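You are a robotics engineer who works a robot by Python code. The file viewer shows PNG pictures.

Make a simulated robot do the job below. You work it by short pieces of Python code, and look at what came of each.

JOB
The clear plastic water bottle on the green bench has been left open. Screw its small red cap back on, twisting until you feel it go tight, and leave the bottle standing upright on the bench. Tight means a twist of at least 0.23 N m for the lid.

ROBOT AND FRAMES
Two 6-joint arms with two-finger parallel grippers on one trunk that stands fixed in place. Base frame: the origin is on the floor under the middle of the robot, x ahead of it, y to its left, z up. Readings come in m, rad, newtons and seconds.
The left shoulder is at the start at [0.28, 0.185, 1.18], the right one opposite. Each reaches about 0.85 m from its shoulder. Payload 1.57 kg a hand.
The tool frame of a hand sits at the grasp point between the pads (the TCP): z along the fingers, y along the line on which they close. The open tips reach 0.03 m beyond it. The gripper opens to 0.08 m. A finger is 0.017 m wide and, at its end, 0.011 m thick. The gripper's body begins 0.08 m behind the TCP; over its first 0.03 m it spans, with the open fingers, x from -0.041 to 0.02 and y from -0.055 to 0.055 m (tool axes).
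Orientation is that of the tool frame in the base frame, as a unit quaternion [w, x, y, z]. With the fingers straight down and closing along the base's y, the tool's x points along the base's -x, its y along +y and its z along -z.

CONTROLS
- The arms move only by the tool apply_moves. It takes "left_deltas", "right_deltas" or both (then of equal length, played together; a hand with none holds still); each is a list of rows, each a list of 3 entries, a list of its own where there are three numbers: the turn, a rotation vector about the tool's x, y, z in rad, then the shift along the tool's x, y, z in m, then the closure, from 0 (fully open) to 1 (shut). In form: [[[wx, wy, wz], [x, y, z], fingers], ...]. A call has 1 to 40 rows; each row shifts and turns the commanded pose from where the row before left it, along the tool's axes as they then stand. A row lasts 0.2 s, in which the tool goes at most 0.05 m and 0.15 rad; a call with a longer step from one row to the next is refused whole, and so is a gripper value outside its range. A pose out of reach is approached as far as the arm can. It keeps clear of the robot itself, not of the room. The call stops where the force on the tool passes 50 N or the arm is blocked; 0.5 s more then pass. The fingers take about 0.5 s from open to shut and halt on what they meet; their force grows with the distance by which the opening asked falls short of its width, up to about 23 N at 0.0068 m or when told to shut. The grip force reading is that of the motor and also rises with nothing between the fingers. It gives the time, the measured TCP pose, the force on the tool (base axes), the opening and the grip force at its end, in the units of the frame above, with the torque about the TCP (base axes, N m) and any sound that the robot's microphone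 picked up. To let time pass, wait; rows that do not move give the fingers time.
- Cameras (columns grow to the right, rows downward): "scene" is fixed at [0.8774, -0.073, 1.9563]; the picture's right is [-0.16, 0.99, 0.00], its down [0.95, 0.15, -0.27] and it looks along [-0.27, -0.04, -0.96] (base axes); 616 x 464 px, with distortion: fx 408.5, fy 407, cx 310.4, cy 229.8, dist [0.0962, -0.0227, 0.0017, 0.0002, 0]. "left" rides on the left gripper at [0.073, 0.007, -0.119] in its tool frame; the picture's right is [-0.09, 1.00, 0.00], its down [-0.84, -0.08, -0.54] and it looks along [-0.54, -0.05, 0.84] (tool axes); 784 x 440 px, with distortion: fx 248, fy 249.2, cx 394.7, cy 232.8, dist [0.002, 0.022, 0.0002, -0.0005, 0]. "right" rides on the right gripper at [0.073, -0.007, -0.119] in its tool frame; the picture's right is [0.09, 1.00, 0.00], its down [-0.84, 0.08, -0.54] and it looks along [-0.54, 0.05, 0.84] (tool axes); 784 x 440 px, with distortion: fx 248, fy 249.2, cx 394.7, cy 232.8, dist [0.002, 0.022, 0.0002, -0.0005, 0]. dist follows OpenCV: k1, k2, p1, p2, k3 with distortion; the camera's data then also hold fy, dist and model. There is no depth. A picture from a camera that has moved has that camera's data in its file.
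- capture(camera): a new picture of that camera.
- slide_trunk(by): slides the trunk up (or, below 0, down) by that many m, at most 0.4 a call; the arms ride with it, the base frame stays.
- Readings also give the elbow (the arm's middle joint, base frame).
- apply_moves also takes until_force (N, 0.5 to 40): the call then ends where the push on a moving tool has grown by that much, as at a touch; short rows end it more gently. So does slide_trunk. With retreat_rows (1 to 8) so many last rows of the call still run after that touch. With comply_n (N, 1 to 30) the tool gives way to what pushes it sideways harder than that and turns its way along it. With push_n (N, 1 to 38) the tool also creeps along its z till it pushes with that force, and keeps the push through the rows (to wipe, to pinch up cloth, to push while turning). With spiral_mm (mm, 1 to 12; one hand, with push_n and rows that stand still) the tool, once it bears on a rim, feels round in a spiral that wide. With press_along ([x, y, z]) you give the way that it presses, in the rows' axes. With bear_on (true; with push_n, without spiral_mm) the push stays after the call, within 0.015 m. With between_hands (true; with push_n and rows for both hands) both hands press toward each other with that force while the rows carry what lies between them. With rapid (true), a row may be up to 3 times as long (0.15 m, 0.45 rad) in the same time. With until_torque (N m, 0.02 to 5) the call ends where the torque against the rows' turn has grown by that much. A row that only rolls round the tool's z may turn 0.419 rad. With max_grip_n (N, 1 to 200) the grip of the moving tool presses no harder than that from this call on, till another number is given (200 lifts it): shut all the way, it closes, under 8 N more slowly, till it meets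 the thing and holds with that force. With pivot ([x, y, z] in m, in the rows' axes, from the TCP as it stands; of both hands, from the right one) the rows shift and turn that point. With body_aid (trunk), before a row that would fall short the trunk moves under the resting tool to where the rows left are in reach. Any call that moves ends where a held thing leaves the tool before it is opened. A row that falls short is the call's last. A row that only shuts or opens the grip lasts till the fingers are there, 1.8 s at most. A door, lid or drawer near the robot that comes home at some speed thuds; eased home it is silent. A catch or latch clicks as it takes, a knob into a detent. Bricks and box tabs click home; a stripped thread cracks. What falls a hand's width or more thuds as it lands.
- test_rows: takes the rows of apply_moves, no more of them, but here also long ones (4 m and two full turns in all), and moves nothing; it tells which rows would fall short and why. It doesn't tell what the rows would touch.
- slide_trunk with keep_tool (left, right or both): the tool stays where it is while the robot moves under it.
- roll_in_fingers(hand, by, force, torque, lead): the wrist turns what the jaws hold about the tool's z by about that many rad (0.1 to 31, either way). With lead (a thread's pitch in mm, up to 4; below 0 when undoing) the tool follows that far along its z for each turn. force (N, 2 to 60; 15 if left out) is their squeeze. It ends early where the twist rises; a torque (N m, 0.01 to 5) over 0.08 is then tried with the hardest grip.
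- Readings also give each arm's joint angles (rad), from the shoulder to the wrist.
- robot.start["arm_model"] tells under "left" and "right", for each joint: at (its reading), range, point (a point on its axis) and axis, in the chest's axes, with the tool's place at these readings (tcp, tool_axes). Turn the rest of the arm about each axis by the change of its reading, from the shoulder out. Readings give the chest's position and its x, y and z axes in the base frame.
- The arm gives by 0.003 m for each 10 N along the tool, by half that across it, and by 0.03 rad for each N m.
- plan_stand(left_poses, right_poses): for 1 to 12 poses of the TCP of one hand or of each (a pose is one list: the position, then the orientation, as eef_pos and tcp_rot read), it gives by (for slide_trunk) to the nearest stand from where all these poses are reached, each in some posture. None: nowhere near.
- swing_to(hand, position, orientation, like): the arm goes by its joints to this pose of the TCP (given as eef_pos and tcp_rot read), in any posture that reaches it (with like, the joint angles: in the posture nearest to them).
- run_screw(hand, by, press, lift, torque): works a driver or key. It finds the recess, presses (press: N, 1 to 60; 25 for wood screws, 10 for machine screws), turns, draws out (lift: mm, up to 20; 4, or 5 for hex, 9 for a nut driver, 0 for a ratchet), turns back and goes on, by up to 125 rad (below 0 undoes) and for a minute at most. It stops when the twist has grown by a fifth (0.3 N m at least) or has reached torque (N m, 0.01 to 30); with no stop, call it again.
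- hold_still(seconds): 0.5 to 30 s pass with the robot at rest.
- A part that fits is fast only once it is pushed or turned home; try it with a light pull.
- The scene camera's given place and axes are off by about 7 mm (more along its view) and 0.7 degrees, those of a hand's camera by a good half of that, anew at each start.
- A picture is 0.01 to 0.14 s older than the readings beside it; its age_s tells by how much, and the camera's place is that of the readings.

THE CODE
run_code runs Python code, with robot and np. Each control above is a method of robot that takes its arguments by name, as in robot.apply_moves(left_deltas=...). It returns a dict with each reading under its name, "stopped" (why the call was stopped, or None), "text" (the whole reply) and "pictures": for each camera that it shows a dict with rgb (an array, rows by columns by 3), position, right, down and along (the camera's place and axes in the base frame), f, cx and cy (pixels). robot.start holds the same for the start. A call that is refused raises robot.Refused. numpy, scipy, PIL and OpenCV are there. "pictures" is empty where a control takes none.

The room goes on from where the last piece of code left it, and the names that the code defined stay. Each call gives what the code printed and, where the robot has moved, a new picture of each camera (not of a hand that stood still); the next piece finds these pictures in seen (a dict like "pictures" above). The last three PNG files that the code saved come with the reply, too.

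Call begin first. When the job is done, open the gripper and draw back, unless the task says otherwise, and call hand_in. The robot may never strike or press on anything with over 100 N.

Request:
begin()

```text
The code runs in /workdir/runs/start0.
time_s: 0.0
left_eef_pos: [0.568, 0.221, 1.2971]
left_tcp_rot: [0.0, 0.0, 1.0, 0.0]
left_contact_force: [0.5, -0.7, 0.6]
left_moment: [0.0, -0.01, 0.0]
left_grip_width: 0.0797
left_gripper_force: 0.0
left_joint angles: [0.126, -0.119, 0.0, 1.772, 0.0, 1.489, -0.126]
left_elbow: [0.2769, 0.1853, 1.5091]
right_eef_pos: [0.5447, -0.2969, 1.3332]
right_tcp_rot: [0.0, 0.0, 1.0, 0.0]
right_contact_force: [0.5, -0.3, -0.8]
right_moment: [0.0, 0.03, 0.0]
right_grip_width: 0.0798
right_gripper_force: 0.0
right_joint angles: [0.401, -0.113, 0.0, 1.641, 0.0, 1.616, -0.4]
right_elbow: [0.2781, -0.1832, 1.5133]
trunk travel left (down, up): [-0.775, 0.215]
chest position: [0.28, 0.0014, 1.1795]
chest axes: [[1.0, 0.0, -0.0001], [0.0, 1.0, 0.0], [0.0001, 0.0, 1.0]]
at 0 s; pictures: scene, right, left
```

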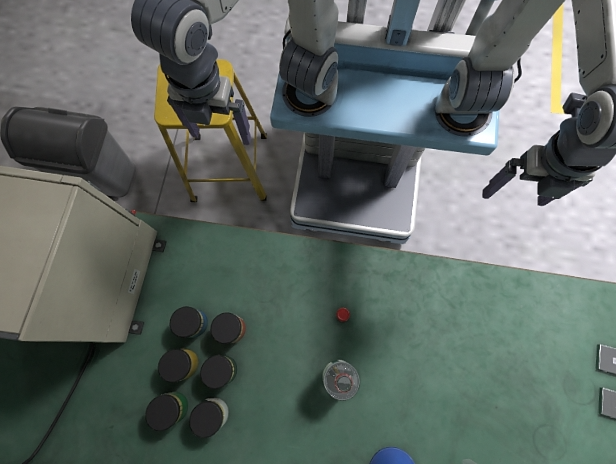

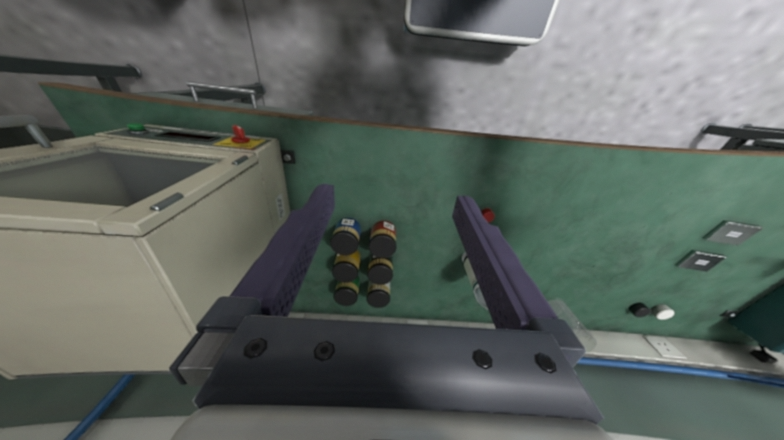

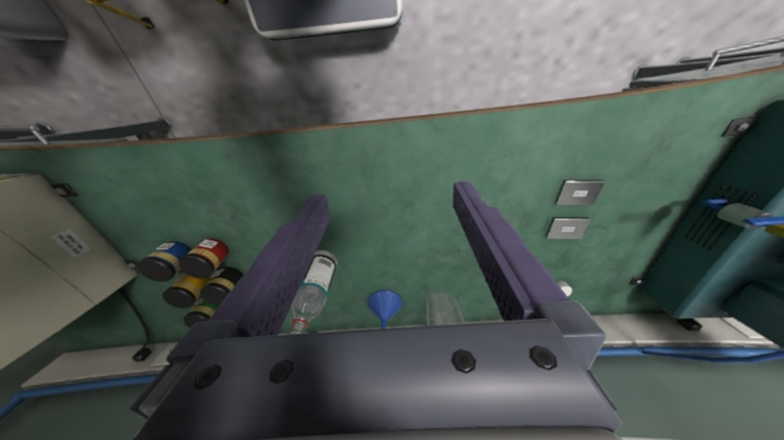

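```python
import numpy as np, cv2
from PIL import Image
print(robot.start.keys())
for k,v in robot.start.items():
    if k not in('pictures','text'): print(k,v)
for c,p in robot.start['pictures'].items():
    print(c,{k:(v if k!='rgb' else v.shape) for k,v in p.items()})
def save(p,name,box=None,s=2):
    im=p['rgb'] if isinstance(p,dict) else p
    im=Image.fromarray(np.asarray(im).astype(np.uint8))
    if box: im=im.crop(box)
    im=im.resize((int(im.width*s),int(im.height*s)),Image.LANCZOS); im.save(name)
P0=robot.start['pictures']
save(P0['scene'],'a.png',(240,270,460,464),5)
save(P0['left'],'b.png',(230,200,500,350),4)
```

```text
dict_keys(['stopped', 'text', 'time_s', 'left_eef_pos', 'left_tcp_rot', 'left_contact_force', 'left_moment', 'left_grip_width', 'left_gripper_force', 'left_joint angles', 'left_elbow', 'right_eef_pos', 'right_tcp_rot', 'right_contact_force', 'right_moment', 'right_grip_width', 'right_gripper_force', 'right_joint angles', 'right_elbow', 'trunk travel left (down, up)', 'chest position', 'chest axes', 'pictures', 'arm_model'])
stopped None
time_s 0.0
left_eef_pos [0.568, 0.221, 1.2971]
left_tcp_rot [0.0, 0.0, 1.0, 0.0]
left_contact_force [0.5, -0.7, 0.6]
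left_moment [0.0, -0.01, 0.0]
left_grip_width 0.0797
left_gripper_force 0.0
left_joint angles [0.126, -0.119, 0.0, 1.772, 0.0, 1.489, -0.126]
left_elbow [0.2769, 0.1853, 1.5091]
right_eef_pos [0.5447, -0.2969, 1.3332]
right_tcp_rot [0.0, 0.0, 1.0, 0.0]
right_contact_force [0.5, -0.3, -0.8]
right_moment [0.0, 0.03, 0.0]
right_grip_width 0.0798
right_gripper_force 0.0
right_joint angles [0.401, -0.113, 0.0, 1.641, 0.0, 1.616, -0.4]
right_elbow [0.2781, -0.1832, 1.5133]
trunk travel left (down, up) [-0.775, 0.215]
chest position [0.28, 0.0014, 1.1795]
chest axes [[1.0, 0.0, -0.0001], [0.0, 1.0, 0.0], [0.0001, 0.0, 1.0]]
arm_model {'left': {'at': [0.12619, -0.11833, 0.0, 1.77081, -0.00017, 1.48911, -0.12619], 'range': [[-1.95477, 1.95477], [-0.31416, 2.70526], [0.0, 0.0], [0.03491, 2.56563], [-2.86234, 2.86234], [-2.00713, 2.00713], [-3.00197, 3.00197]], 'point': [[-0.0001, 0.185, -0.0999], [-0.0001, 0.185, 0.0001], [-0.0116, 0.1835, 0.098], [-0.0036, 0.1846, 0.3306], [0.0914, 0.1966, 0.3584], [0.2874, 0.2215, 0.3422], [0.2873, 0.2215, 0.2722]], 'axis': [[-0.0001, 0.0, 1.0], [-0.1259, 0.992, 0.0], [0.0, 0.0, 0.0], [-0.1259, 0.992, 0.0], [-0.9887, -0.1255, 0.0816], [-0.1259, 0.992, 0.0001], [0.0001, -0.0001, 1.0]], 'slides': [False, False, False, False, False, False, False], 'tcp': [0.2873, 0.2215, 0.1172], 'tool_axes': [[-1.0, 0.0, 0.0001], [0.0, 1.0, 0.0001], [-0.0001, 0.0001, -1.0]]}, 'right': {'at': [0.40055, -0.11432, 0.0, 1.64009, 0.0, 1.61565, -0.40055], 'range': [[-1.95477, 1.95477], [-0.31416, 2.70526], [0.0, 0.0], [0.03491, 2.56563], [-2.86234, 2.86234], [-2.00713, 2.00713], [-3.00197, 3.00197]], 'point': [[-0.0001, -0.185, -0.0999], [-0.0001, -0.185, 0.0001], [-0.0104, -0.1806, 0.0981], [-0.0021, -0.1841, 0.3306], [0.0822, -0.2198, 0.3703], [0.2645, -0.297, 0.3792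], [0.2645, -0.297, 0.3092]], 'axis': [[0.0001, 0.0, -1.0], [0.3899, 0.9208, 0.0], [0.0, 0.0, 0.0], [0.3899, 0.9208, 0.0], [0.9199, -0.3896, 0.045], [0.3899, 0.9208, 0.0], [0.0001, -0.0001, -1.0]], 'slides': [False, False, False, False, False, False, False], 'tcp': [0.2645, -0.297, 0.1542], 'tool_axes': [[-1.0, 0.0, -0.0001], [0.0, 1.0, -0.0001], [0.0001, -0.0001, -1.0]]}}
scene {'position': array([ 0.8774, -0.073 ,  1.9563]), 'right': array([-0.1566,  0.9877,  0.    ]), 'down': array([ 0.9508,  0.1507, -0.2708]), 'along': array([-0.2675, -0.0424, -0.9626]), 'f': 408.5, 'cx': 310.4, 'cy': 229.8, 'fy': 407.0, 'dist': array([ 0.0962, -0.0227,  0.0017,  0.0002,  0.    ]), 'model': 'radial', 'age_s': 0.101, 'rgb': (464, 616, 3)}
right {'position': array([ 0.4706, -0.3031,  1.4536]), 'right': array([-0.0922,  0.9958, -0.0016]), 'down': array([0.8367, 0.0783, 0.5421]), 'along': array([ 0.5399,  0.0487, -0.8403]), 'f': 248.0, 'cx': 394.7, 'cy': 232.8, 'fy': 249.2, 'dist': array([ 0.002 ,  0.022 ,  0.0002, -0.0005,  0.    ]), 'model': 'radial', 'age_s': 0.078, 'rgb': (440, 784, 3)}
left {'position': array([0.4938, 0.2289, 1.4169]), 'right': array([0.094 , 0.9955, 0.0017]), 'down': array([ 0.8371, -0.08  ,  0.5411]), 'along': array([ 0.5388, -0.0495, -0.8409]), 'f': 248.0, 'cx': 394.7, 'cy': 232.8, 'fy': 249.2, 'dist': array([ 0.002 ,  0.022 ,  0.0002, -0.0005,  0.    ]), 'model': 'radial', 'age_s': 0.096, 'rgb': (440, 784, 3)}
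at 0 s; pictures: a.png, b.png
```

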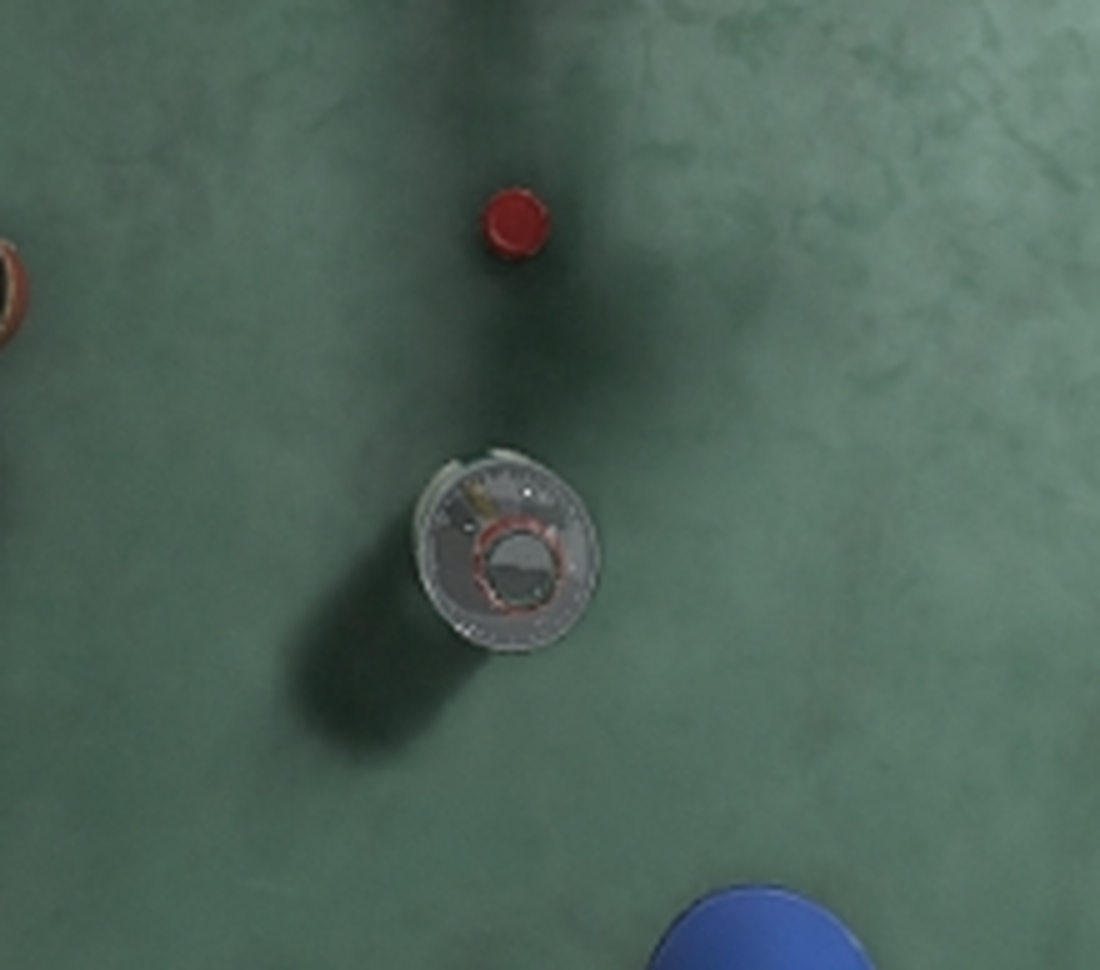

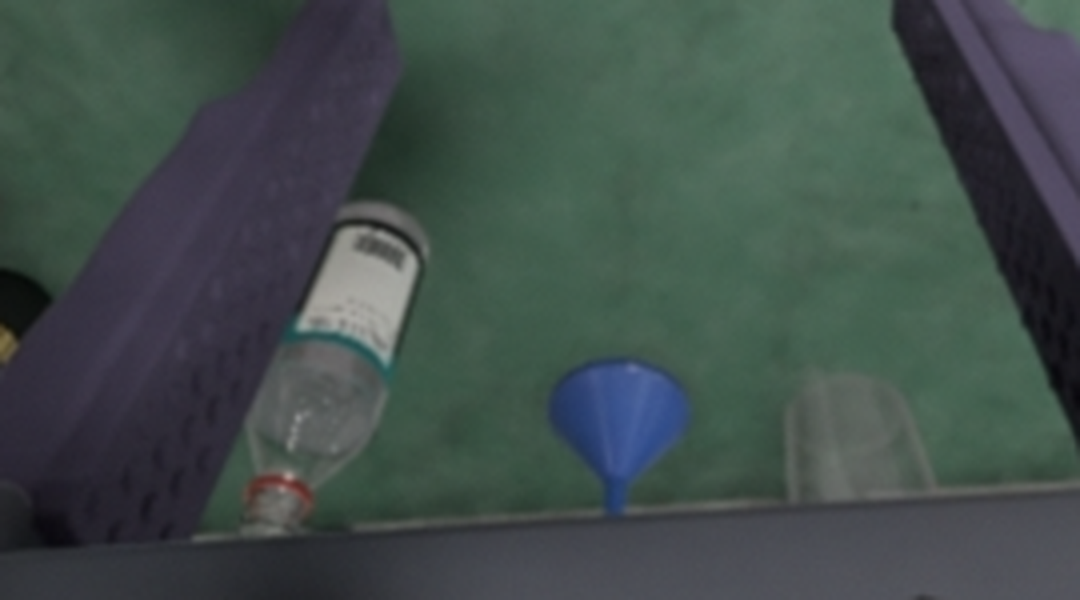

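```python
from scipy.spatial.transform import Rotation as Rot
def Kof(p): return np.array([[p['f'],0,p['cx']],[0,p.get('fy',p['f']),p['cy']],[0,0,1.]])
def Rc(p): return np.array([p['right'],p['down'],p['along']]).T
def ray(p,u,v):
    n=cv2.undistortPoints(np.array([[[u,v]]],float),Kof(p),np.array(p['dist'],float))[0,0]
    d=Rc(p)@np.array([n[0],n[1],1.]); return np.array(p['position']),d/np.linalg.norm(d)
def proj(p,X):
    X=np.atleast_2d(np.array(X,float)); c=(X-np.array(p['position']))@Rc(p)
    return cv2.projectPoints(c,np.zeros(3),np.zeros(3),Kof(p),np.array(p['dist'],float))[0][:,0]
def tri(*rs):
    A=np.zeros((3,3));b=np.zeros(3)
    for o,d in rs:
        M=np.eye(3)-np.outer(d,d);A+=M;b+=M@o
    X=np.linalg.solve(A,b)
    return X,[float(np.linalg.norm(np.cross(X-o,d))) for o,d in rs]
def onz(p,u,v,z):
    o,d=ray(p,u,v);return o+d*(z-o[2])/d[2]
np.set_printoptions(precision=4,suppress=True)
S,L,R=P0['scene'],P0['left'],P0['right']
print('cap',tri(ray(S,343,314.5),ray(R,487,214)))
print('ring',tri(ray(S,343.7,383),ray(L,299.7,323.5)))
print('blue jar top',tri(ray(S,186,322),ray(L,157,268),ray(R,345,241)))
print('red jar top',tri(ray(S,226,328),ray(L,197,264),ray(R,383,244)))
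print('bracket',tri(ray(S,160,245),ray(L,62,191),ray(R,288,157)))
print('plate',tri(ray(L,580,193),ray(R,733,233)))
print('plate2',tri(ray(L,568,229),ray(R,702,261)))
save(R,'a.png',(400,170,620,350),5)
```

```text
cap (array([ 0.787 , -0.0016,  0.8185]), [0.004397868197183286, 0.0043978681971833695])
ring (array([ 0.9308, -0.0059,  1.074 ]), [0.011945846246622212, 0.011945846246622403])
blue jar top (array([ 0.8585, -0.3956,  0.9214]), [0.016738928848116546, 0.01196774885494872, 0.008131425261045608])
red jar top (array([ 0.8587, -0.2963,  0.9199]), [0.01623874895956273, 0.012154427655696876, 0.006943633276283884])
bracket (array([ 0.6685, -0.5338,  0.8601]), [0.016525395313588924, 0.008508356886855618, 0.00888902784189152])
plate (array([0.7812, 0.6599, 0.8458]), [0.0055130734247295365, 0.005513073424729561])
plate2 (array([0.8795, 0.6549, 0.8513]), [0.007160547120566668, 0.007160547120566672])
at 0 s; pictures: a.png
```

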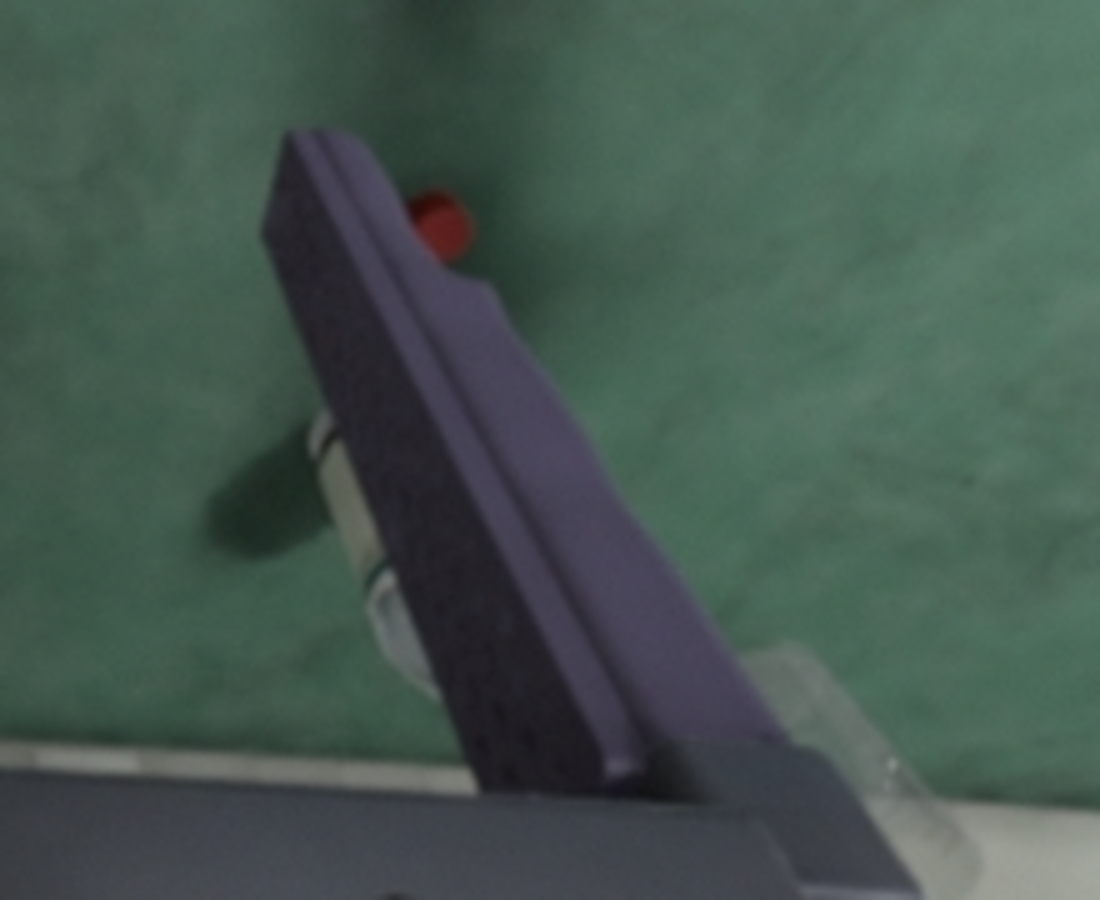

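```python
def q2R(q): return Rot.from_quat([q[1],q[2],q[3],q[0]]).as_matrix()
def R2q(R):
    q=Rot.from_matrix(R).as_quat(); return [float(q[3]),float(q[0]),float(q[1]),float(q[2])]
ST=dict(robot.start)
G={'left':0.0,'right':0.0}
def upd(r):
    for k,v in r.items():
        if k!='pictures': ST[k]=v
    return r
def pose(h): return np.array(ST[h+'_eef_pos'],float),q2R(ST[h+'_tcp_rot'])
def show(r,hs=('left','right')):
    print('t',r.get('time_s'),'stopped:',r.get('stopped'))
    for h in hs:
        if h+'_eef_pos' in r:
            print(' ',h,'p',r[h+'_eef_pos'],'q',r[h+'_tcp_rot'],'F',r[h+'_contact_force'],'M',r[h+'_moment'],'w',r[h+'_grip_width'],'gf',r[h+'_gripper_force'],'j',r[h+'_joint angles'])
def mkrows(p0,R0,p1,R1,g,step=0.03,astep=0.1,n=None):
    rv=Rot.from_matrix(R0.T@R1).as_rotvec(); d=np.array(p1)-p0
    if n is None: n=int(max(1,np.ceil(np.linalg.norm(d)/step),np.ceil(np.linalg.norm(rv)/astep)))
    rows=[];Rk=R0
    for i in range(n):
        rows.append([(rv/n).tolist(),(Rk.T@d/n).tolist(),g]); Rk=Rk@Rot.from_rotvec(rv/n).as_matrix()
    return rows
def goto(h,p=None,R=None,g=None,step=0.03,astep=0.1,still=0,**kw):
    p0,R0=pose(h)
    if p is None:p=p0
    if R is None:R=R0
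    if g is not None:G[h]=g
    rows=mkrows(p0,R0,np.array(p,float),R,G[h],step,astep)+[[[0,0,0],[0,0,0],G[h]]]*still
    for i in range(0,len(rows),40):
        r=upd(robot.apply_moves(**{h+'_deltas':rows[i:i+40]},**kw))
        if r['stopped']:break
    return r
def test(h,p,R):
    p0,R0=pose(h)
    rows=mkrows(p0,R0,np.array(p,float),R,G[h],0.05,0.15)
    return robot.test_rows(**{h+'_deltas':rows[:40]})['text']
Rd=np.diag([-1.,1,-1])
def Rz(a): return Rot.from_rotvec([0,0,a]).as_matrix()
def Ry(a): return Rot.from_rotvec([0,a,0]).as_matrix()
def Rx(a): return Rot.from_rotvec([a,0,0]).as_matrix()
def Rtool(yaw,pitch,roll=0): # pitch 0 = down, 90 = level, pointing to yaw
    return Rz(np.radians(yaw))@Ry(-np.radians(pitch))@Rd@Rz(np.radians(roll))
AM=robot.start['arm_model']
def fk(h,j,chest=None):
    m=AM[h];T=np.eye(4);pts=[]
    for i in range(7):
        a=np.array(m['axis'][i]);pt=np.array(m['point'][i])
        pts.append(T[:3,:3]@pt+T[:3,3])
        if np.linalg.norm(a)<.5: continue
        Rr=Rot.from_rotvec(a/np.linalg.norm(a)*(j[i]-m['at'][i])).as_matrix()
        A=np.eye(4);A[:3,:3]=Rr;A[:3,3]=pt-Rr@pt;T=T@A
    c=np.array(ST['chest position'] if chest is None else chest)
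    return T[:3,:3]@np.array(m['tcp'])+T[:3,3]+c,T[:3,:3]@np.array(m['tool_axes']).T,np.array(pts)+c
from scipy.optimize import least_squares
def ik(h,p,R,chest=None,n=25,seed=0):
    rng=np.random.default_rng(seed);rg=np.array(AM[h]['range']);idx=[0,1,3,4,5,6];out=[]
    def f(x):
        j=np.zeros(7);j[idx]=x;a,b,_=fk(h,j,chest)
        return np.r_[a-p,0.3*Rot.from_matrix(b.T@R).as_rotvec()]
    for k in range(n):
        s=least_squares(f,rng.uniform(rg[idx,0],rg[idx,1]),bounds=(rg[idx,0],rg[idx,1]),max_nfev=60)
        if s.cost<1e-7:
            j=np.zeros(7);j[idx]=s.x
            if not any(np.abs(j-o).max()<.05 for o in out):out.append(j)
    return out
for x in (0.93,0.85,0.8,0.75):
    print(x,robot.plan_stand(right_poses=[[x,-0.005,1.08]+R2q(Rd),[x,-0.005,1.14]+R2q(Rd)])['text'])
for yaw in (-16,-45,-70):
  for roll in (0,180):
    print(yaw,roll,ik('left',np.array([0.93,0,0.95]),Rtool(yaw,90,roll),n=12))
```

```text
0.93 by: None
0.85 by: None
0.8 by: 0.1
0.75 by: 0.1
-16 0 [array([-0.2793,  1.3507,  0.    ,  1.4803, -0.0001, -1.2603,  0.0001])]
-16 180 []
-45 0 [array([-0.0554,  1.4166,  0.    ,  1.2632,  2.3563,  1.2323, -2.8211]), array([-0.0557,  1.416 ,  0.    ,  1.2639, -0.785 , -1.2325,  0.3203])]
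-45 180 [array([-0.0555,  1.4165,  0.    ,  1.2634,  2.3564,  1.2324,  0.3204]), array([-0.0557,  1.4159,  0.    ,  1.2641, -0.785 , -1.2325, -2.8213])]
-70 0 [array([ 0.0437,  1.7127,  0.    ,  0.5079,  1.7592,  1.3291, -2.2435]), array([ 0.0435,  1.7107,  0.    ,  0.5121, -1.3818, -1.3295,  0.8958])]
-70 180 [array([0.0437, 1.7122, 0.    , 0.5088, 1.7593, 1.3291, 0.8976]), array([ 0.0435,  1.7102,  0.    ,  0.513 , -1.3817, -1.3296, -2.2462])]
at 0 s; pictures: scene
```

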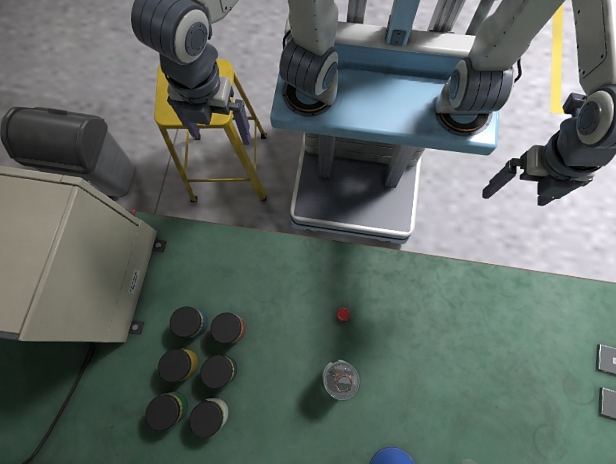

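```python
CT={}
for h in('left','right'):
    p,Rm=pose(h);c=P0[h]
    CT[h]=(Rm.T@(c['position']-p),Rm.T@Rc(c))
print(CT)
def vcam(h,p,Rm):
    c=dict(P0[h]);c['position']=p+Rm@CT[h][0];M=Rm@CT[h][1]
    c['right'],c['down'],c['along']=M.T;return c
pts=[[0.78,0,0.86],[0.93,0,0.85],[0.93,0,1.08]]
p=np.array([0.68,-0.10,1.13]);Rm=Rtool(20,35)
print(proj(vcam('right',p,Rm),pts))
print(test('right',p,Rm))
print(ik('right',p,Rm,n=8))
```

```text
{'left': (array([ 0.0742,  0.0079, -0.1198]), array([[-0.094 , -0.8371, -0.5388],
       [ 0.9955, -0.08  , -0.0495],
       [-0.0017, -0.5411,  0.8409]])), 'right': (array([ 0.0741, -0.0062, -0.1204]), array([[ 0.0922, -0.8367, -0.5399],
       [ 0.9958,  0.0783,  0.0487],
       [ 0.0016, -0.5421,  0.8403]]))}
[[438.331   96.2246]
 [396.215  152.4686]
 [389.0017 264.7203]]
every row is in reach
[array([-0.1403,  0.0698,  0.    ,  2.3289,  0.7015,  0.1854, -0.8648]), array([-0.1405,  0.0697,  0.    ,  2.329 , -2.44  , -0.1853,  2.2768])]
at 0 s; pictures: scene
```

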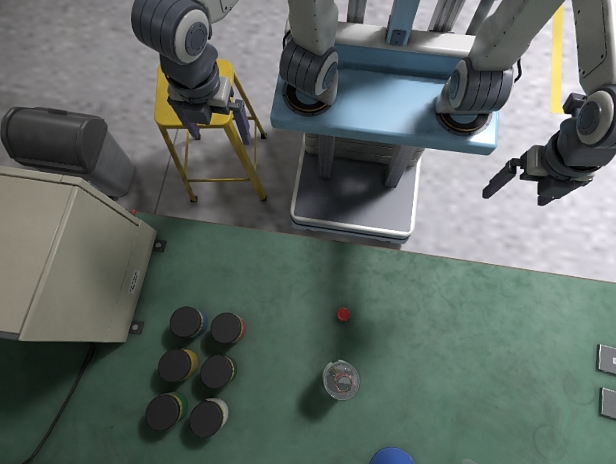

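```python
p=np.array([0.76,-0.07,1.13]);Rm=Rtool(20,35)
print(proj(vcam('right',p,Rm),pts))
r=goto('right',p,Rm,step=0.04);show(r)
V={}
V['r1']=robot.capture(camera='right')['pictures']['right']
save(V['r1'],'a.png',(270,20,550,340),3.5)
```

```text
[[455.7367  28.6196]
 [399.7909 118.0413]
 [391.8054 248.178 ]]
t 2.6 stopped: None
  left p [0.568, 0.2209, 1.2971] q [0.0, 0.0, 1.0, 0.0] F [0.2, -0.3, -0.4] M [0.01, 0.01, 0.0] w 0.0797 gf 0.1 j [0.126, -0.119, 0.0, 1.772, 0.0, 1.489, -0.126]
  right p [0.7607, -0.0688, 1.1295] q [0.295, -0.164, 0.94, 0.049] F [-0.7, 0.5, 1.2] M [-0.04, -0.04, 0.03] w 0.0798 gf 0.1 j [-0.202, 0.288, 0.0, 2.023, 0.328, 0.241, -0.44]
at 3 s; pictures: scene, right, a.png
```

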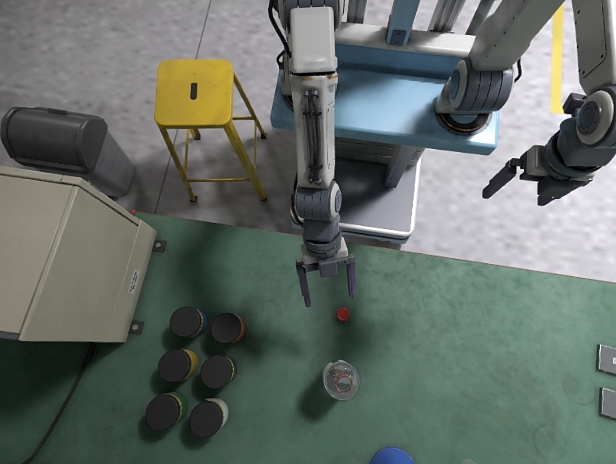

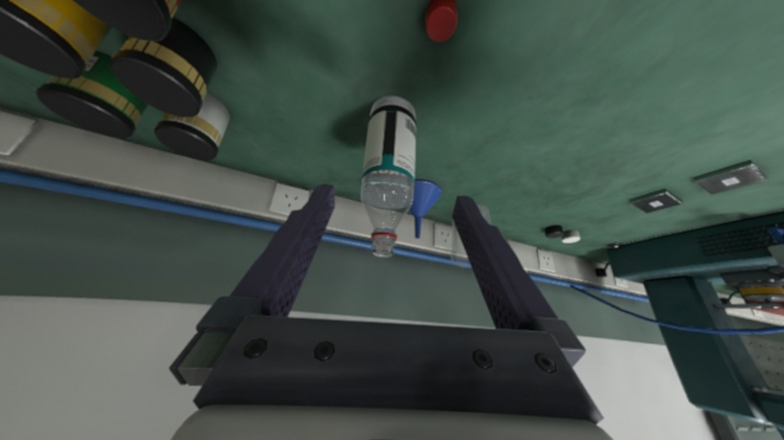

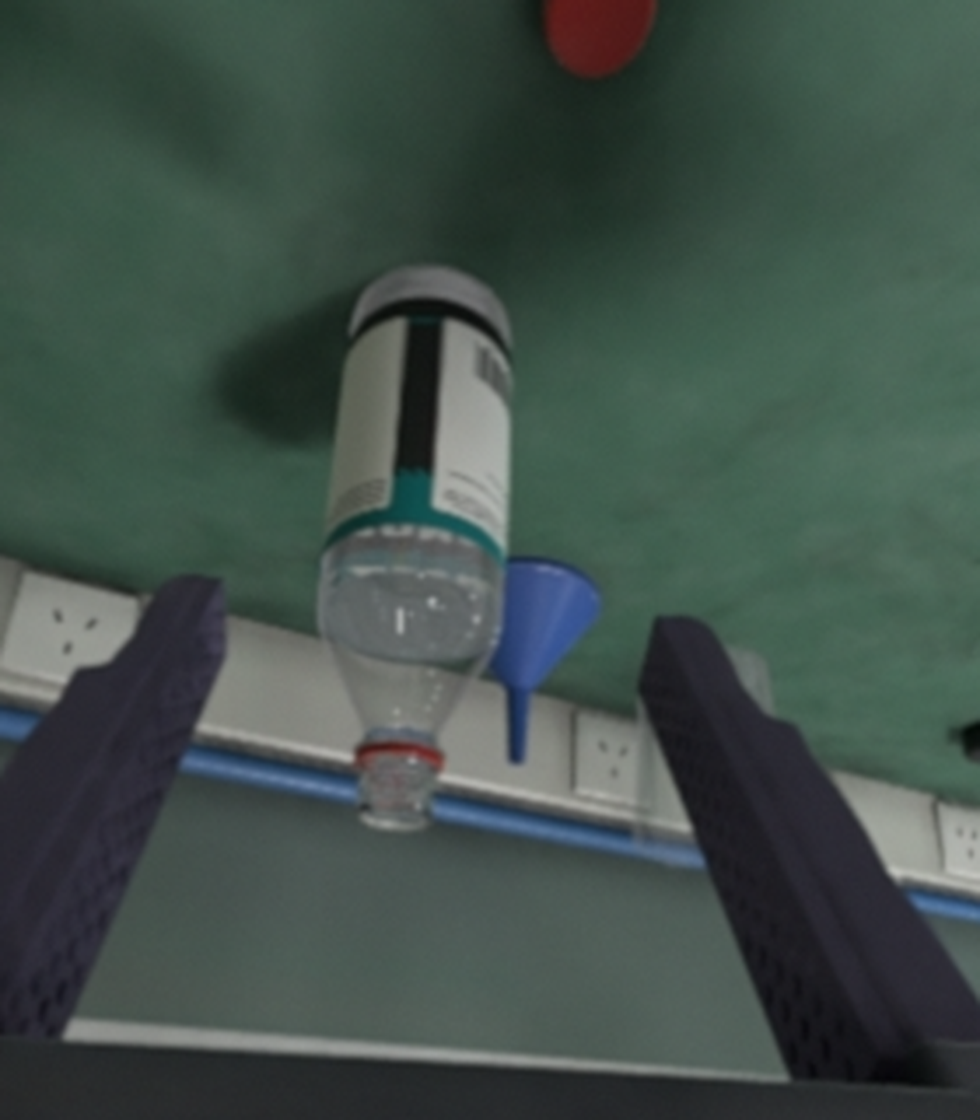

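```python
p=np.array([0.76,0.04,1.04]);Rm=Rtool(-12,40)
print(proj(vcam('right',p,Rm),pts)); print(test('right',p,Rm)); print(ik('right',p,Rm,n=8))
p2=np.array([0.79,-0.11,1.06]);Rm2=Rtool(38,40)
print(proj(vcam('right',p2,Rm2),pts)); print(test('right',p2,Rm2)); print(ik('right',p2,Rm2,n=8))
```

```text
[[364.6331  39.5429]
 [391.3519 141.684 ]
 [378.9246 305.3533]]
every row is in reach
[array([-0.6427,  0.625 ,  0.    ,  1.8785, -1.3347,  0.5207,  2.0196]), array([-0.6426,  0.625 ,  0.    ,  1.8786,  1.8067, -0.5206, -1.1219])]
[[489.752   71.5128]
 [394.9004 132.136 ]
 [383.6611 288.631 ]]
every row is in reach
[array([ 0.0391,  0.5248,  0.    ,  1.9832,  1.4318,  0.4327, -1.993 ]), array([ 0.039 ,  0.5248,  0.    ,  1.9832, -1.7098, -0.4327,  1.1486])]
at 3 s; pictures: scene
```

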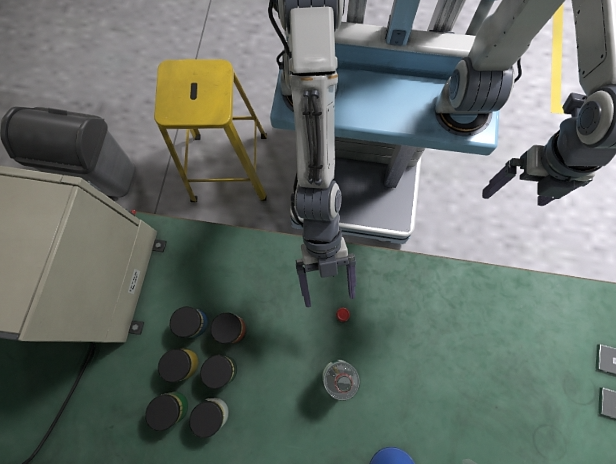

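```python
r=goto('right',p2,Rm2,step=0.03,astep=0.06);show(r,['right'])
V['r2']=robot.capture(camera='right')['pictures']['right']
save(V['r2'],'a.png',(290,30,570,330),3.5)
r=goto('right',[0.75,-0.02,1.02],Rtool(5,5),step=0.03,astep=0.08);show(r,['right'])
V['r3']=robot.capture(camera='right')['pictures']['right']
save(V['r3'],'b.png',(290,90,520,330),4)
```

```text
t 4.3 stopped: None
  right p [0.791, -0.1119, 1.0631] q [0.324, -0.308, 0.887, 0.114] F [-0.5, -0.5, -0.4] M [-0.04, 0.01, -0.01] w 0.0798 gf 0.0 j [0.042, 0.52, 0.0, 1.986, 1.433, 0.442, -1.997]
t 7.0 stopped: None
  right p [0.748, -0.0189, 1.018] q [0.045, -0.043, 0.998, 0.001] F [0.3, -0.5, -0.7] M [0.02, 0.02, 0.02] w 0.0798 gf 0.0 j [-0.353, 0.689, 0.0, 1.614, -0.035, 0.75, 0.29]
at 7 s; pictures: scene, right, a.png, b.png
```

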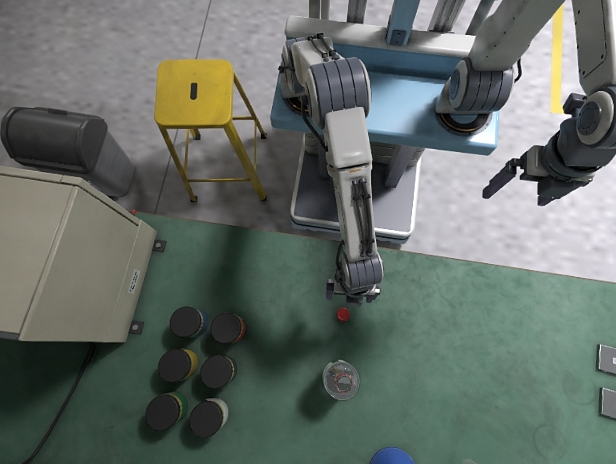

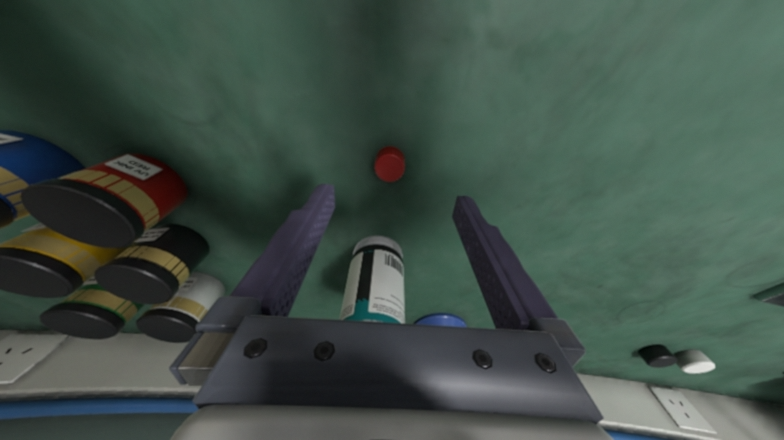

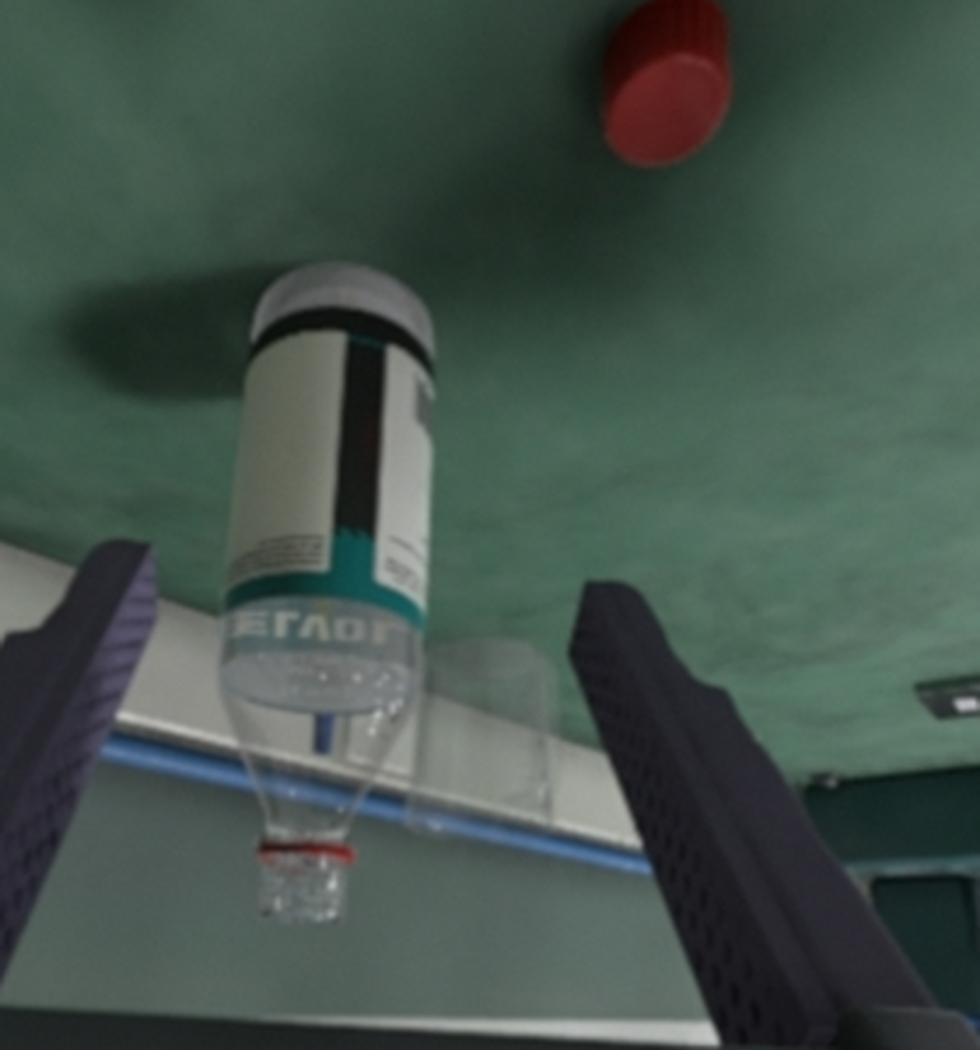

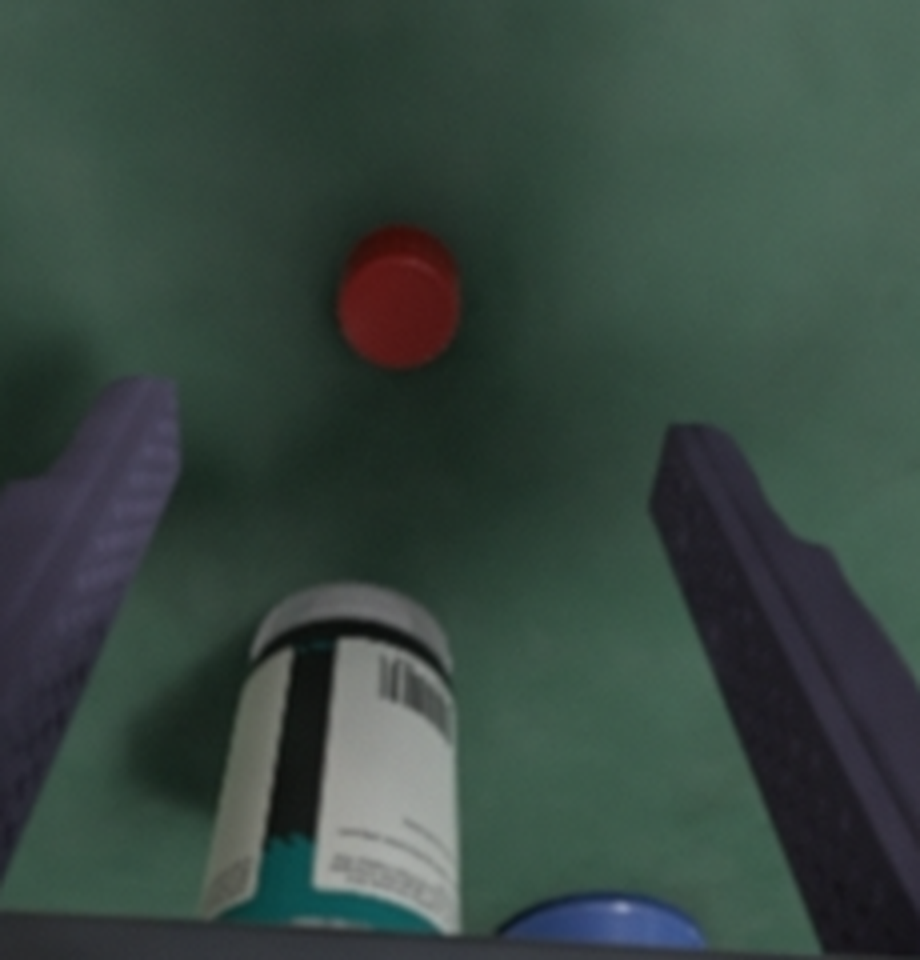

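```python
def px(box,s,x,y): return box[0]+x/s-0.5,box[1]+y/s-0.5
b1=(270,20);b2=(290,30);b3=(290,90)
capr=[ray(V['r2'],*px(b2,3.5,667,110)),ray(V['r3'],*px(b3,4,399,312)),ray(V['r1'],441,26)]
cap,e=tri(*capr);print('cap top',cap,e)
print('cap r', [np.linalg.norm(onz(V['r3'],*px(b3,4,x,y),cap[2])-cap) for x,y in((338,310),(460,310),(399,368),(399,256))])
ring,e=tri(ray(V['r1'],*px(b1,3.5,400,760)),ray(V['r2'],*px(b2,3.5,307,853)),ray(L,299.7,323.5));print('ring',ring,e)
print('ring2',tri(ray(V['r1'],*px(b1,3.5,400,760)),ray(V['r2'],*px(b2,3.5,307,853))))
edges=[('r1',b1,3.5,[(345,360),(328,520),(513,380),(505,540)]),('r2',b2,3.5,[(244,380),(226,590),(435,400),(427,600)]),('r3',b3,4,[(244,690),(207,890),(455,700),(461,900)])]
def f(x):
    o=[]
    for k,b,s,l in edges:
        for u,v in l:
            a,d=ray(V[k],*px(b,s,u,v));n=np.array([-d[1],d[0]]);n/=np.linalg.norm(n)
            o.append(abs(n@(x[:2]-a[:2]))-x[2])
    return o
s=least_squares(f,[0.93,0,0.035]);print(s.x,s.fun)
bx=s.x[:2]
def zax(p,u,v,c,r=0):
    a,d=ray(p,u,v);t=((c-a[:2])@d[:2])/(d[:2]@d[:2])-r/np.linalg.norm(d[:2]);return a+t*d
for nm,(u,v),rr in(('top',(303,920),0.013),('ring',(307,853),0.017),('water',(322,680),0),('labeltop',(325,597),0.035),('labelbot',(340,332),0.035),('bottom',(340,262),0.033)):
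    print(nm,zax(V['r2'],*px(b2,3.5,u,v),bx,rr))
print('funnel tip',tri(ray(V['r1'],*px(b1,3.5,516,760)),ray(V['r2'],*px(b2,3.5,324,750))))
print('cup',onz(L,442,305,0.85),onz(V['r2'],*px(b2,3.5,495,680),0.85))
```

```text
cap top [ 0.7792 -0.0209  0.8692] [0.0004141651141667303, 0.001967250935533772, 0.0018010102019464752]
cap r [np.float64(0.017207825370337007), np.float64(0.01708329779998763), np.float64(0.014791362909860382), np.float64(0.017869071810197788)]
ring [ 0.9252 -0.0157  1.0686] [0.0015462254620473273, 0.0016467380826367508, 0.002941078724530342]
ring2 (array([ 0.9273, -0.0136,  1.0666]), [1.001338372711087e-05, 1.0013383727236845e-05])
[ 0.9277 -0.0141  0.0382] [ 0.0008 -0.0008  0.0002 -0.0009  0.0011 -0.0013 -0.      0.0001  0.0008
 -0.0006  0.0002  0.0005]
top [ 0.9167 -0.0212  1.0897]
ring [ 0.9138 -0.024   1.0688]
water [ 0.927  -0.0132  1.0037]
labeltop [ 0.9    -0.0356  0.9865]
labelbot [ 0.9013 -0.0373  0.8809]
bottom [ 0.9042 -0.0378  0.8476]
funnel tip (array([1.1131, 0.1368, 0.9702]), [0.001123201710190629, 0.0011232017101908277])
cup [1.1562 0.326  0.85  ] [1.1606 0.3614 0.85  ]
at 7 s; pictures: none, as the robot has not moved
```

```python
def snap(h,name):
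    r=robot.capture(camera=h);p=r['pictures'][h]
    # tool pose recovered from the camera's given place
    Rm=Rc(p)@CT[h][1].T;U,_,Vt=np.linalg.svd(Rm);Rm=U@Vt
    p['Rt']=Rm;p['pt']=np.array(p['position'])-Rm@CT[h][0];p['hand']=h;V[name]=p;return p
for k in('r1','r2','r3'):
    p=V[k];Rm=Rc(p)@CT['right'][1].T;U,_,Vt=np.linalg.svd(Rm);p['Rt']=U@Vt;p['pt']=np.array(p['position'])-p['Rt']@CT['right'][0];p['hand']='right'
r=goto('right',[0.775,-0.021,0.95],Rtool(0,0),still=1);show(r,['right']);snap('right','c0')
r=goto('right',[0.775,-0.021,0.95],Rtool(0,0,80),astep=0.14,still=1);show(r,['right']);snap('right','c1')
r=goto('right',[0.775,-0.021,0.95],Rtool(0,0,-80),astep=0.14,still=1);show(r,['right']);snap('right','c2')
r=goto('right',[0.775,-0.021,0.925],Rtool(0,0,0),astep=0.14,still=1);show(r,['right']);snap('right','c3')
save(np.hstack([V[k]['rgb'][130:250,330:460] for k in('c0','c1','c2','c3')]),'a.png',None,3)
```

```text
t 8.0 stopped: None
  right p [0.7735, -0.0207, 0.9487] q [-0.002, -0.001, 1.0, -0.001] F [0.0, 0.3, 0.2] M [0.04, 0.0, 0.0] w 0.0798 gf 0.0 j [-0.321, 0.929, 0.0, 1.395, -0.002, 0.822, 0.321]
t 10.5 stopped: None
  right p [0.7765, -0.0218, 0.9523] q [-0.001, 0.644, 0.765, 0.003] F [0.6, -0.4, -0.1] M [-0.03, -0.04, -0.01] w 0.0798 gf 0.0 j [-0.318, 0.927, 0.0, 1.391, 0.005, 0.82, 1.716]
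t 15.0 stopped: None
  right p [0.7745, -0.0204, 0.9496] q [0.003, -0.645, 0.764, 0.001] F [1.3, 0.0, 0.8] M [0.0, 0.0, 0.02] w 0.0798 gf 0.0 j [-0.321, 0.929, 0.0, 1.401, 0.005, 0.808, -1.084]
t 17.7 stopped: None
  right p [0.7755, -0.0212, 0.9255] q [0.0, 0.001, 1.0, -0.002] F [-0.5, 0.1, -0.3] M [0.0, 0.01, 0.0] w 0.0798 gf 0.0 j [-0.321, 0.981, 0.0, 1.386, -0.005, 0.777, 0.323]
at 18 s; pictures: scene, right, a.png
```

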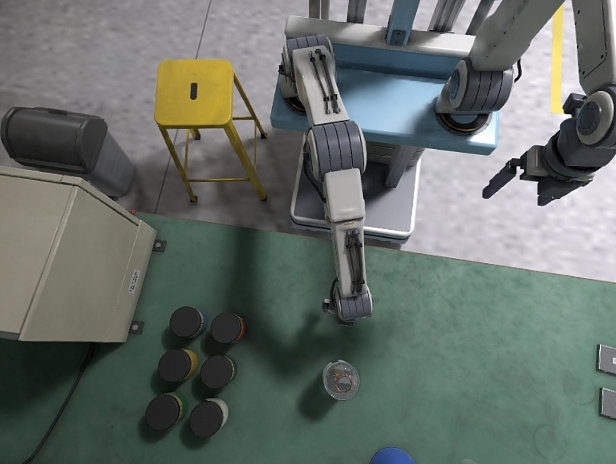

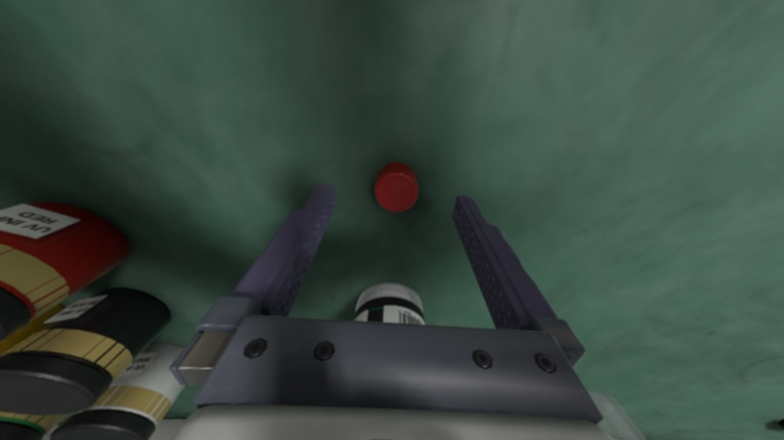

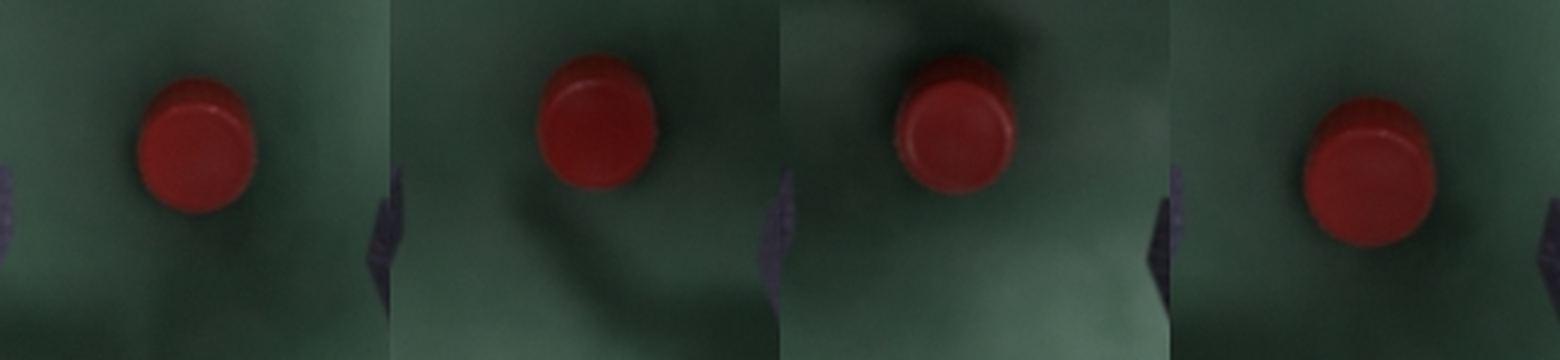

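```python
from scipy.spatial import ConvexHull
from scipy import ndimage as ndi
def camc(p,e):
    c=dict(p);h=p['hand']
    c['position']=p['pt']+p['Rt']@(CT[h][0]+e[:3]);M=p['Rt']@Rot.from_rotvec(e[3:6]).as_matrix()@CT[h][1]
    c['right'],c['down'],c['along']=M.T;return c
def redcontour(p,uv):
    im=p['rgb'].astype(float);d=im[...,0]-im[...,1]
    d=cv2.GaussianBlur(d,(0,0),0.6);s=6
    u0,v0=int(max(0,uv[0]-45)),int(max(0,uv[1]-45))
    sub=cv2.resize(d[v0:v0+90,u0:u0+90],None,fx=s,fy=s,interpolation=cv2.INTER_CUBIC)
    m=(sub>12).astype(np.uint8);cs,_=cv2.findContours(m,cv2.RETR_EXTERNAL,cv2.CHAIN_APPROX_NONE)
    c=max(cs,key=cv2.contourArea)[:,0].astype(float);c=(c+.5)/s-.5+[u0,v0]
    return c[::max(1,len(c)//60)]
th=np.linspace(0,2*np.pi,72,endpoint=False)
def circ(c,r): return np.c_[c[0]+r*np.cos(th),c[1]+r*np.sin(th),np.full(len(th),c[2])]
def sd(P,pts):
    E=ConvexHull(P).equations;return (pts@E[:,:2].T+E[:,2]).max(1)
keys=['r1','r2','r3','c0','c1','c2','c3']
CC={k:redcontour(V[k],proj(V[k],cap)[0]) for k in keys}
CC['r1']=CC['r1'][CC['r1'][:,1]>3]
def f(x):
    o=[]
    for k in keys:
        c=camc(V[k],x[5:]);P=proj(c,np.r_[circ(x[:3],x[3]),circ(x[:3]-[0,0,x[4]],x[3])]);o.append(sd(P,CC[k])/3)
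    return np.r_[np.concatenate(o),x[5:8]/0.003,x[8:]/0.006]
s=least_squares(f,np.r_[cap,0.017,0.02,np.zeros(6)],x_scale=0.001);print(s.x,np.sqrt(np.mean(s.fun[:-6]**2))*3)
print(np.sqrt(np.diag(np.linalg.inv(s.jac.T@s.jac))))
ER=s.x[5:].copy();CAP=s.x[:5].copy()
im=V['c3']['rgb'];box=(290,150,500,260);sc=6
def overlay(p,box,sc,ptsets,name):
    im=Image.fromarray(p['rgb']).crop(box);im=np.array(im.resize((int(im.width*sc),int(im.height*sc)),Image.BICUBIC))
    im=(255*(im/255.)**0.7).astype(np.uint8)
    cols=[(0,255,0),(255,255,0),(0,255,255),(255,0,255)]
    for i,P in enumerate(ptsets):
        for u,v in P: cv2.circle(im,(int((u+.5-box[0])*sc),int((v+.5-box[1])*sc)),1,cols[i%4],-1)
    if name:Image.fromarray(im).save(name)
    return im
p=V['c3'];c=camc(p,ER)
tips=np.array([[x,y,z] for x in(-.0085,.0085) for y in(-.0399,.0399) for z in np.linspace(-0.02,0.03,26)])@p['Rt'].T+p['pt']
_=overlay(p,box,sc,[proj(c,np.r_[circ(CAP[:3],CAP[3]),circ(CAP[:3]-[0,0,CAP[4]],CAP[3])]),proj(c,tips)],'a.png')
```

```text
[ 0.7797 -0.0202  0.8732  0.0169  0.0204 -0.002  -0.0006 -0.0026 -0.0043
 -0.0029 -0.0011] 0.46726649583567637
[0.0003 0.0003 0.0026 0.0003 0.0015 0.0014 0.001  0.0011 0.0034 0.0044
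 0.0046]
at 18 s; pictures: a.png
```

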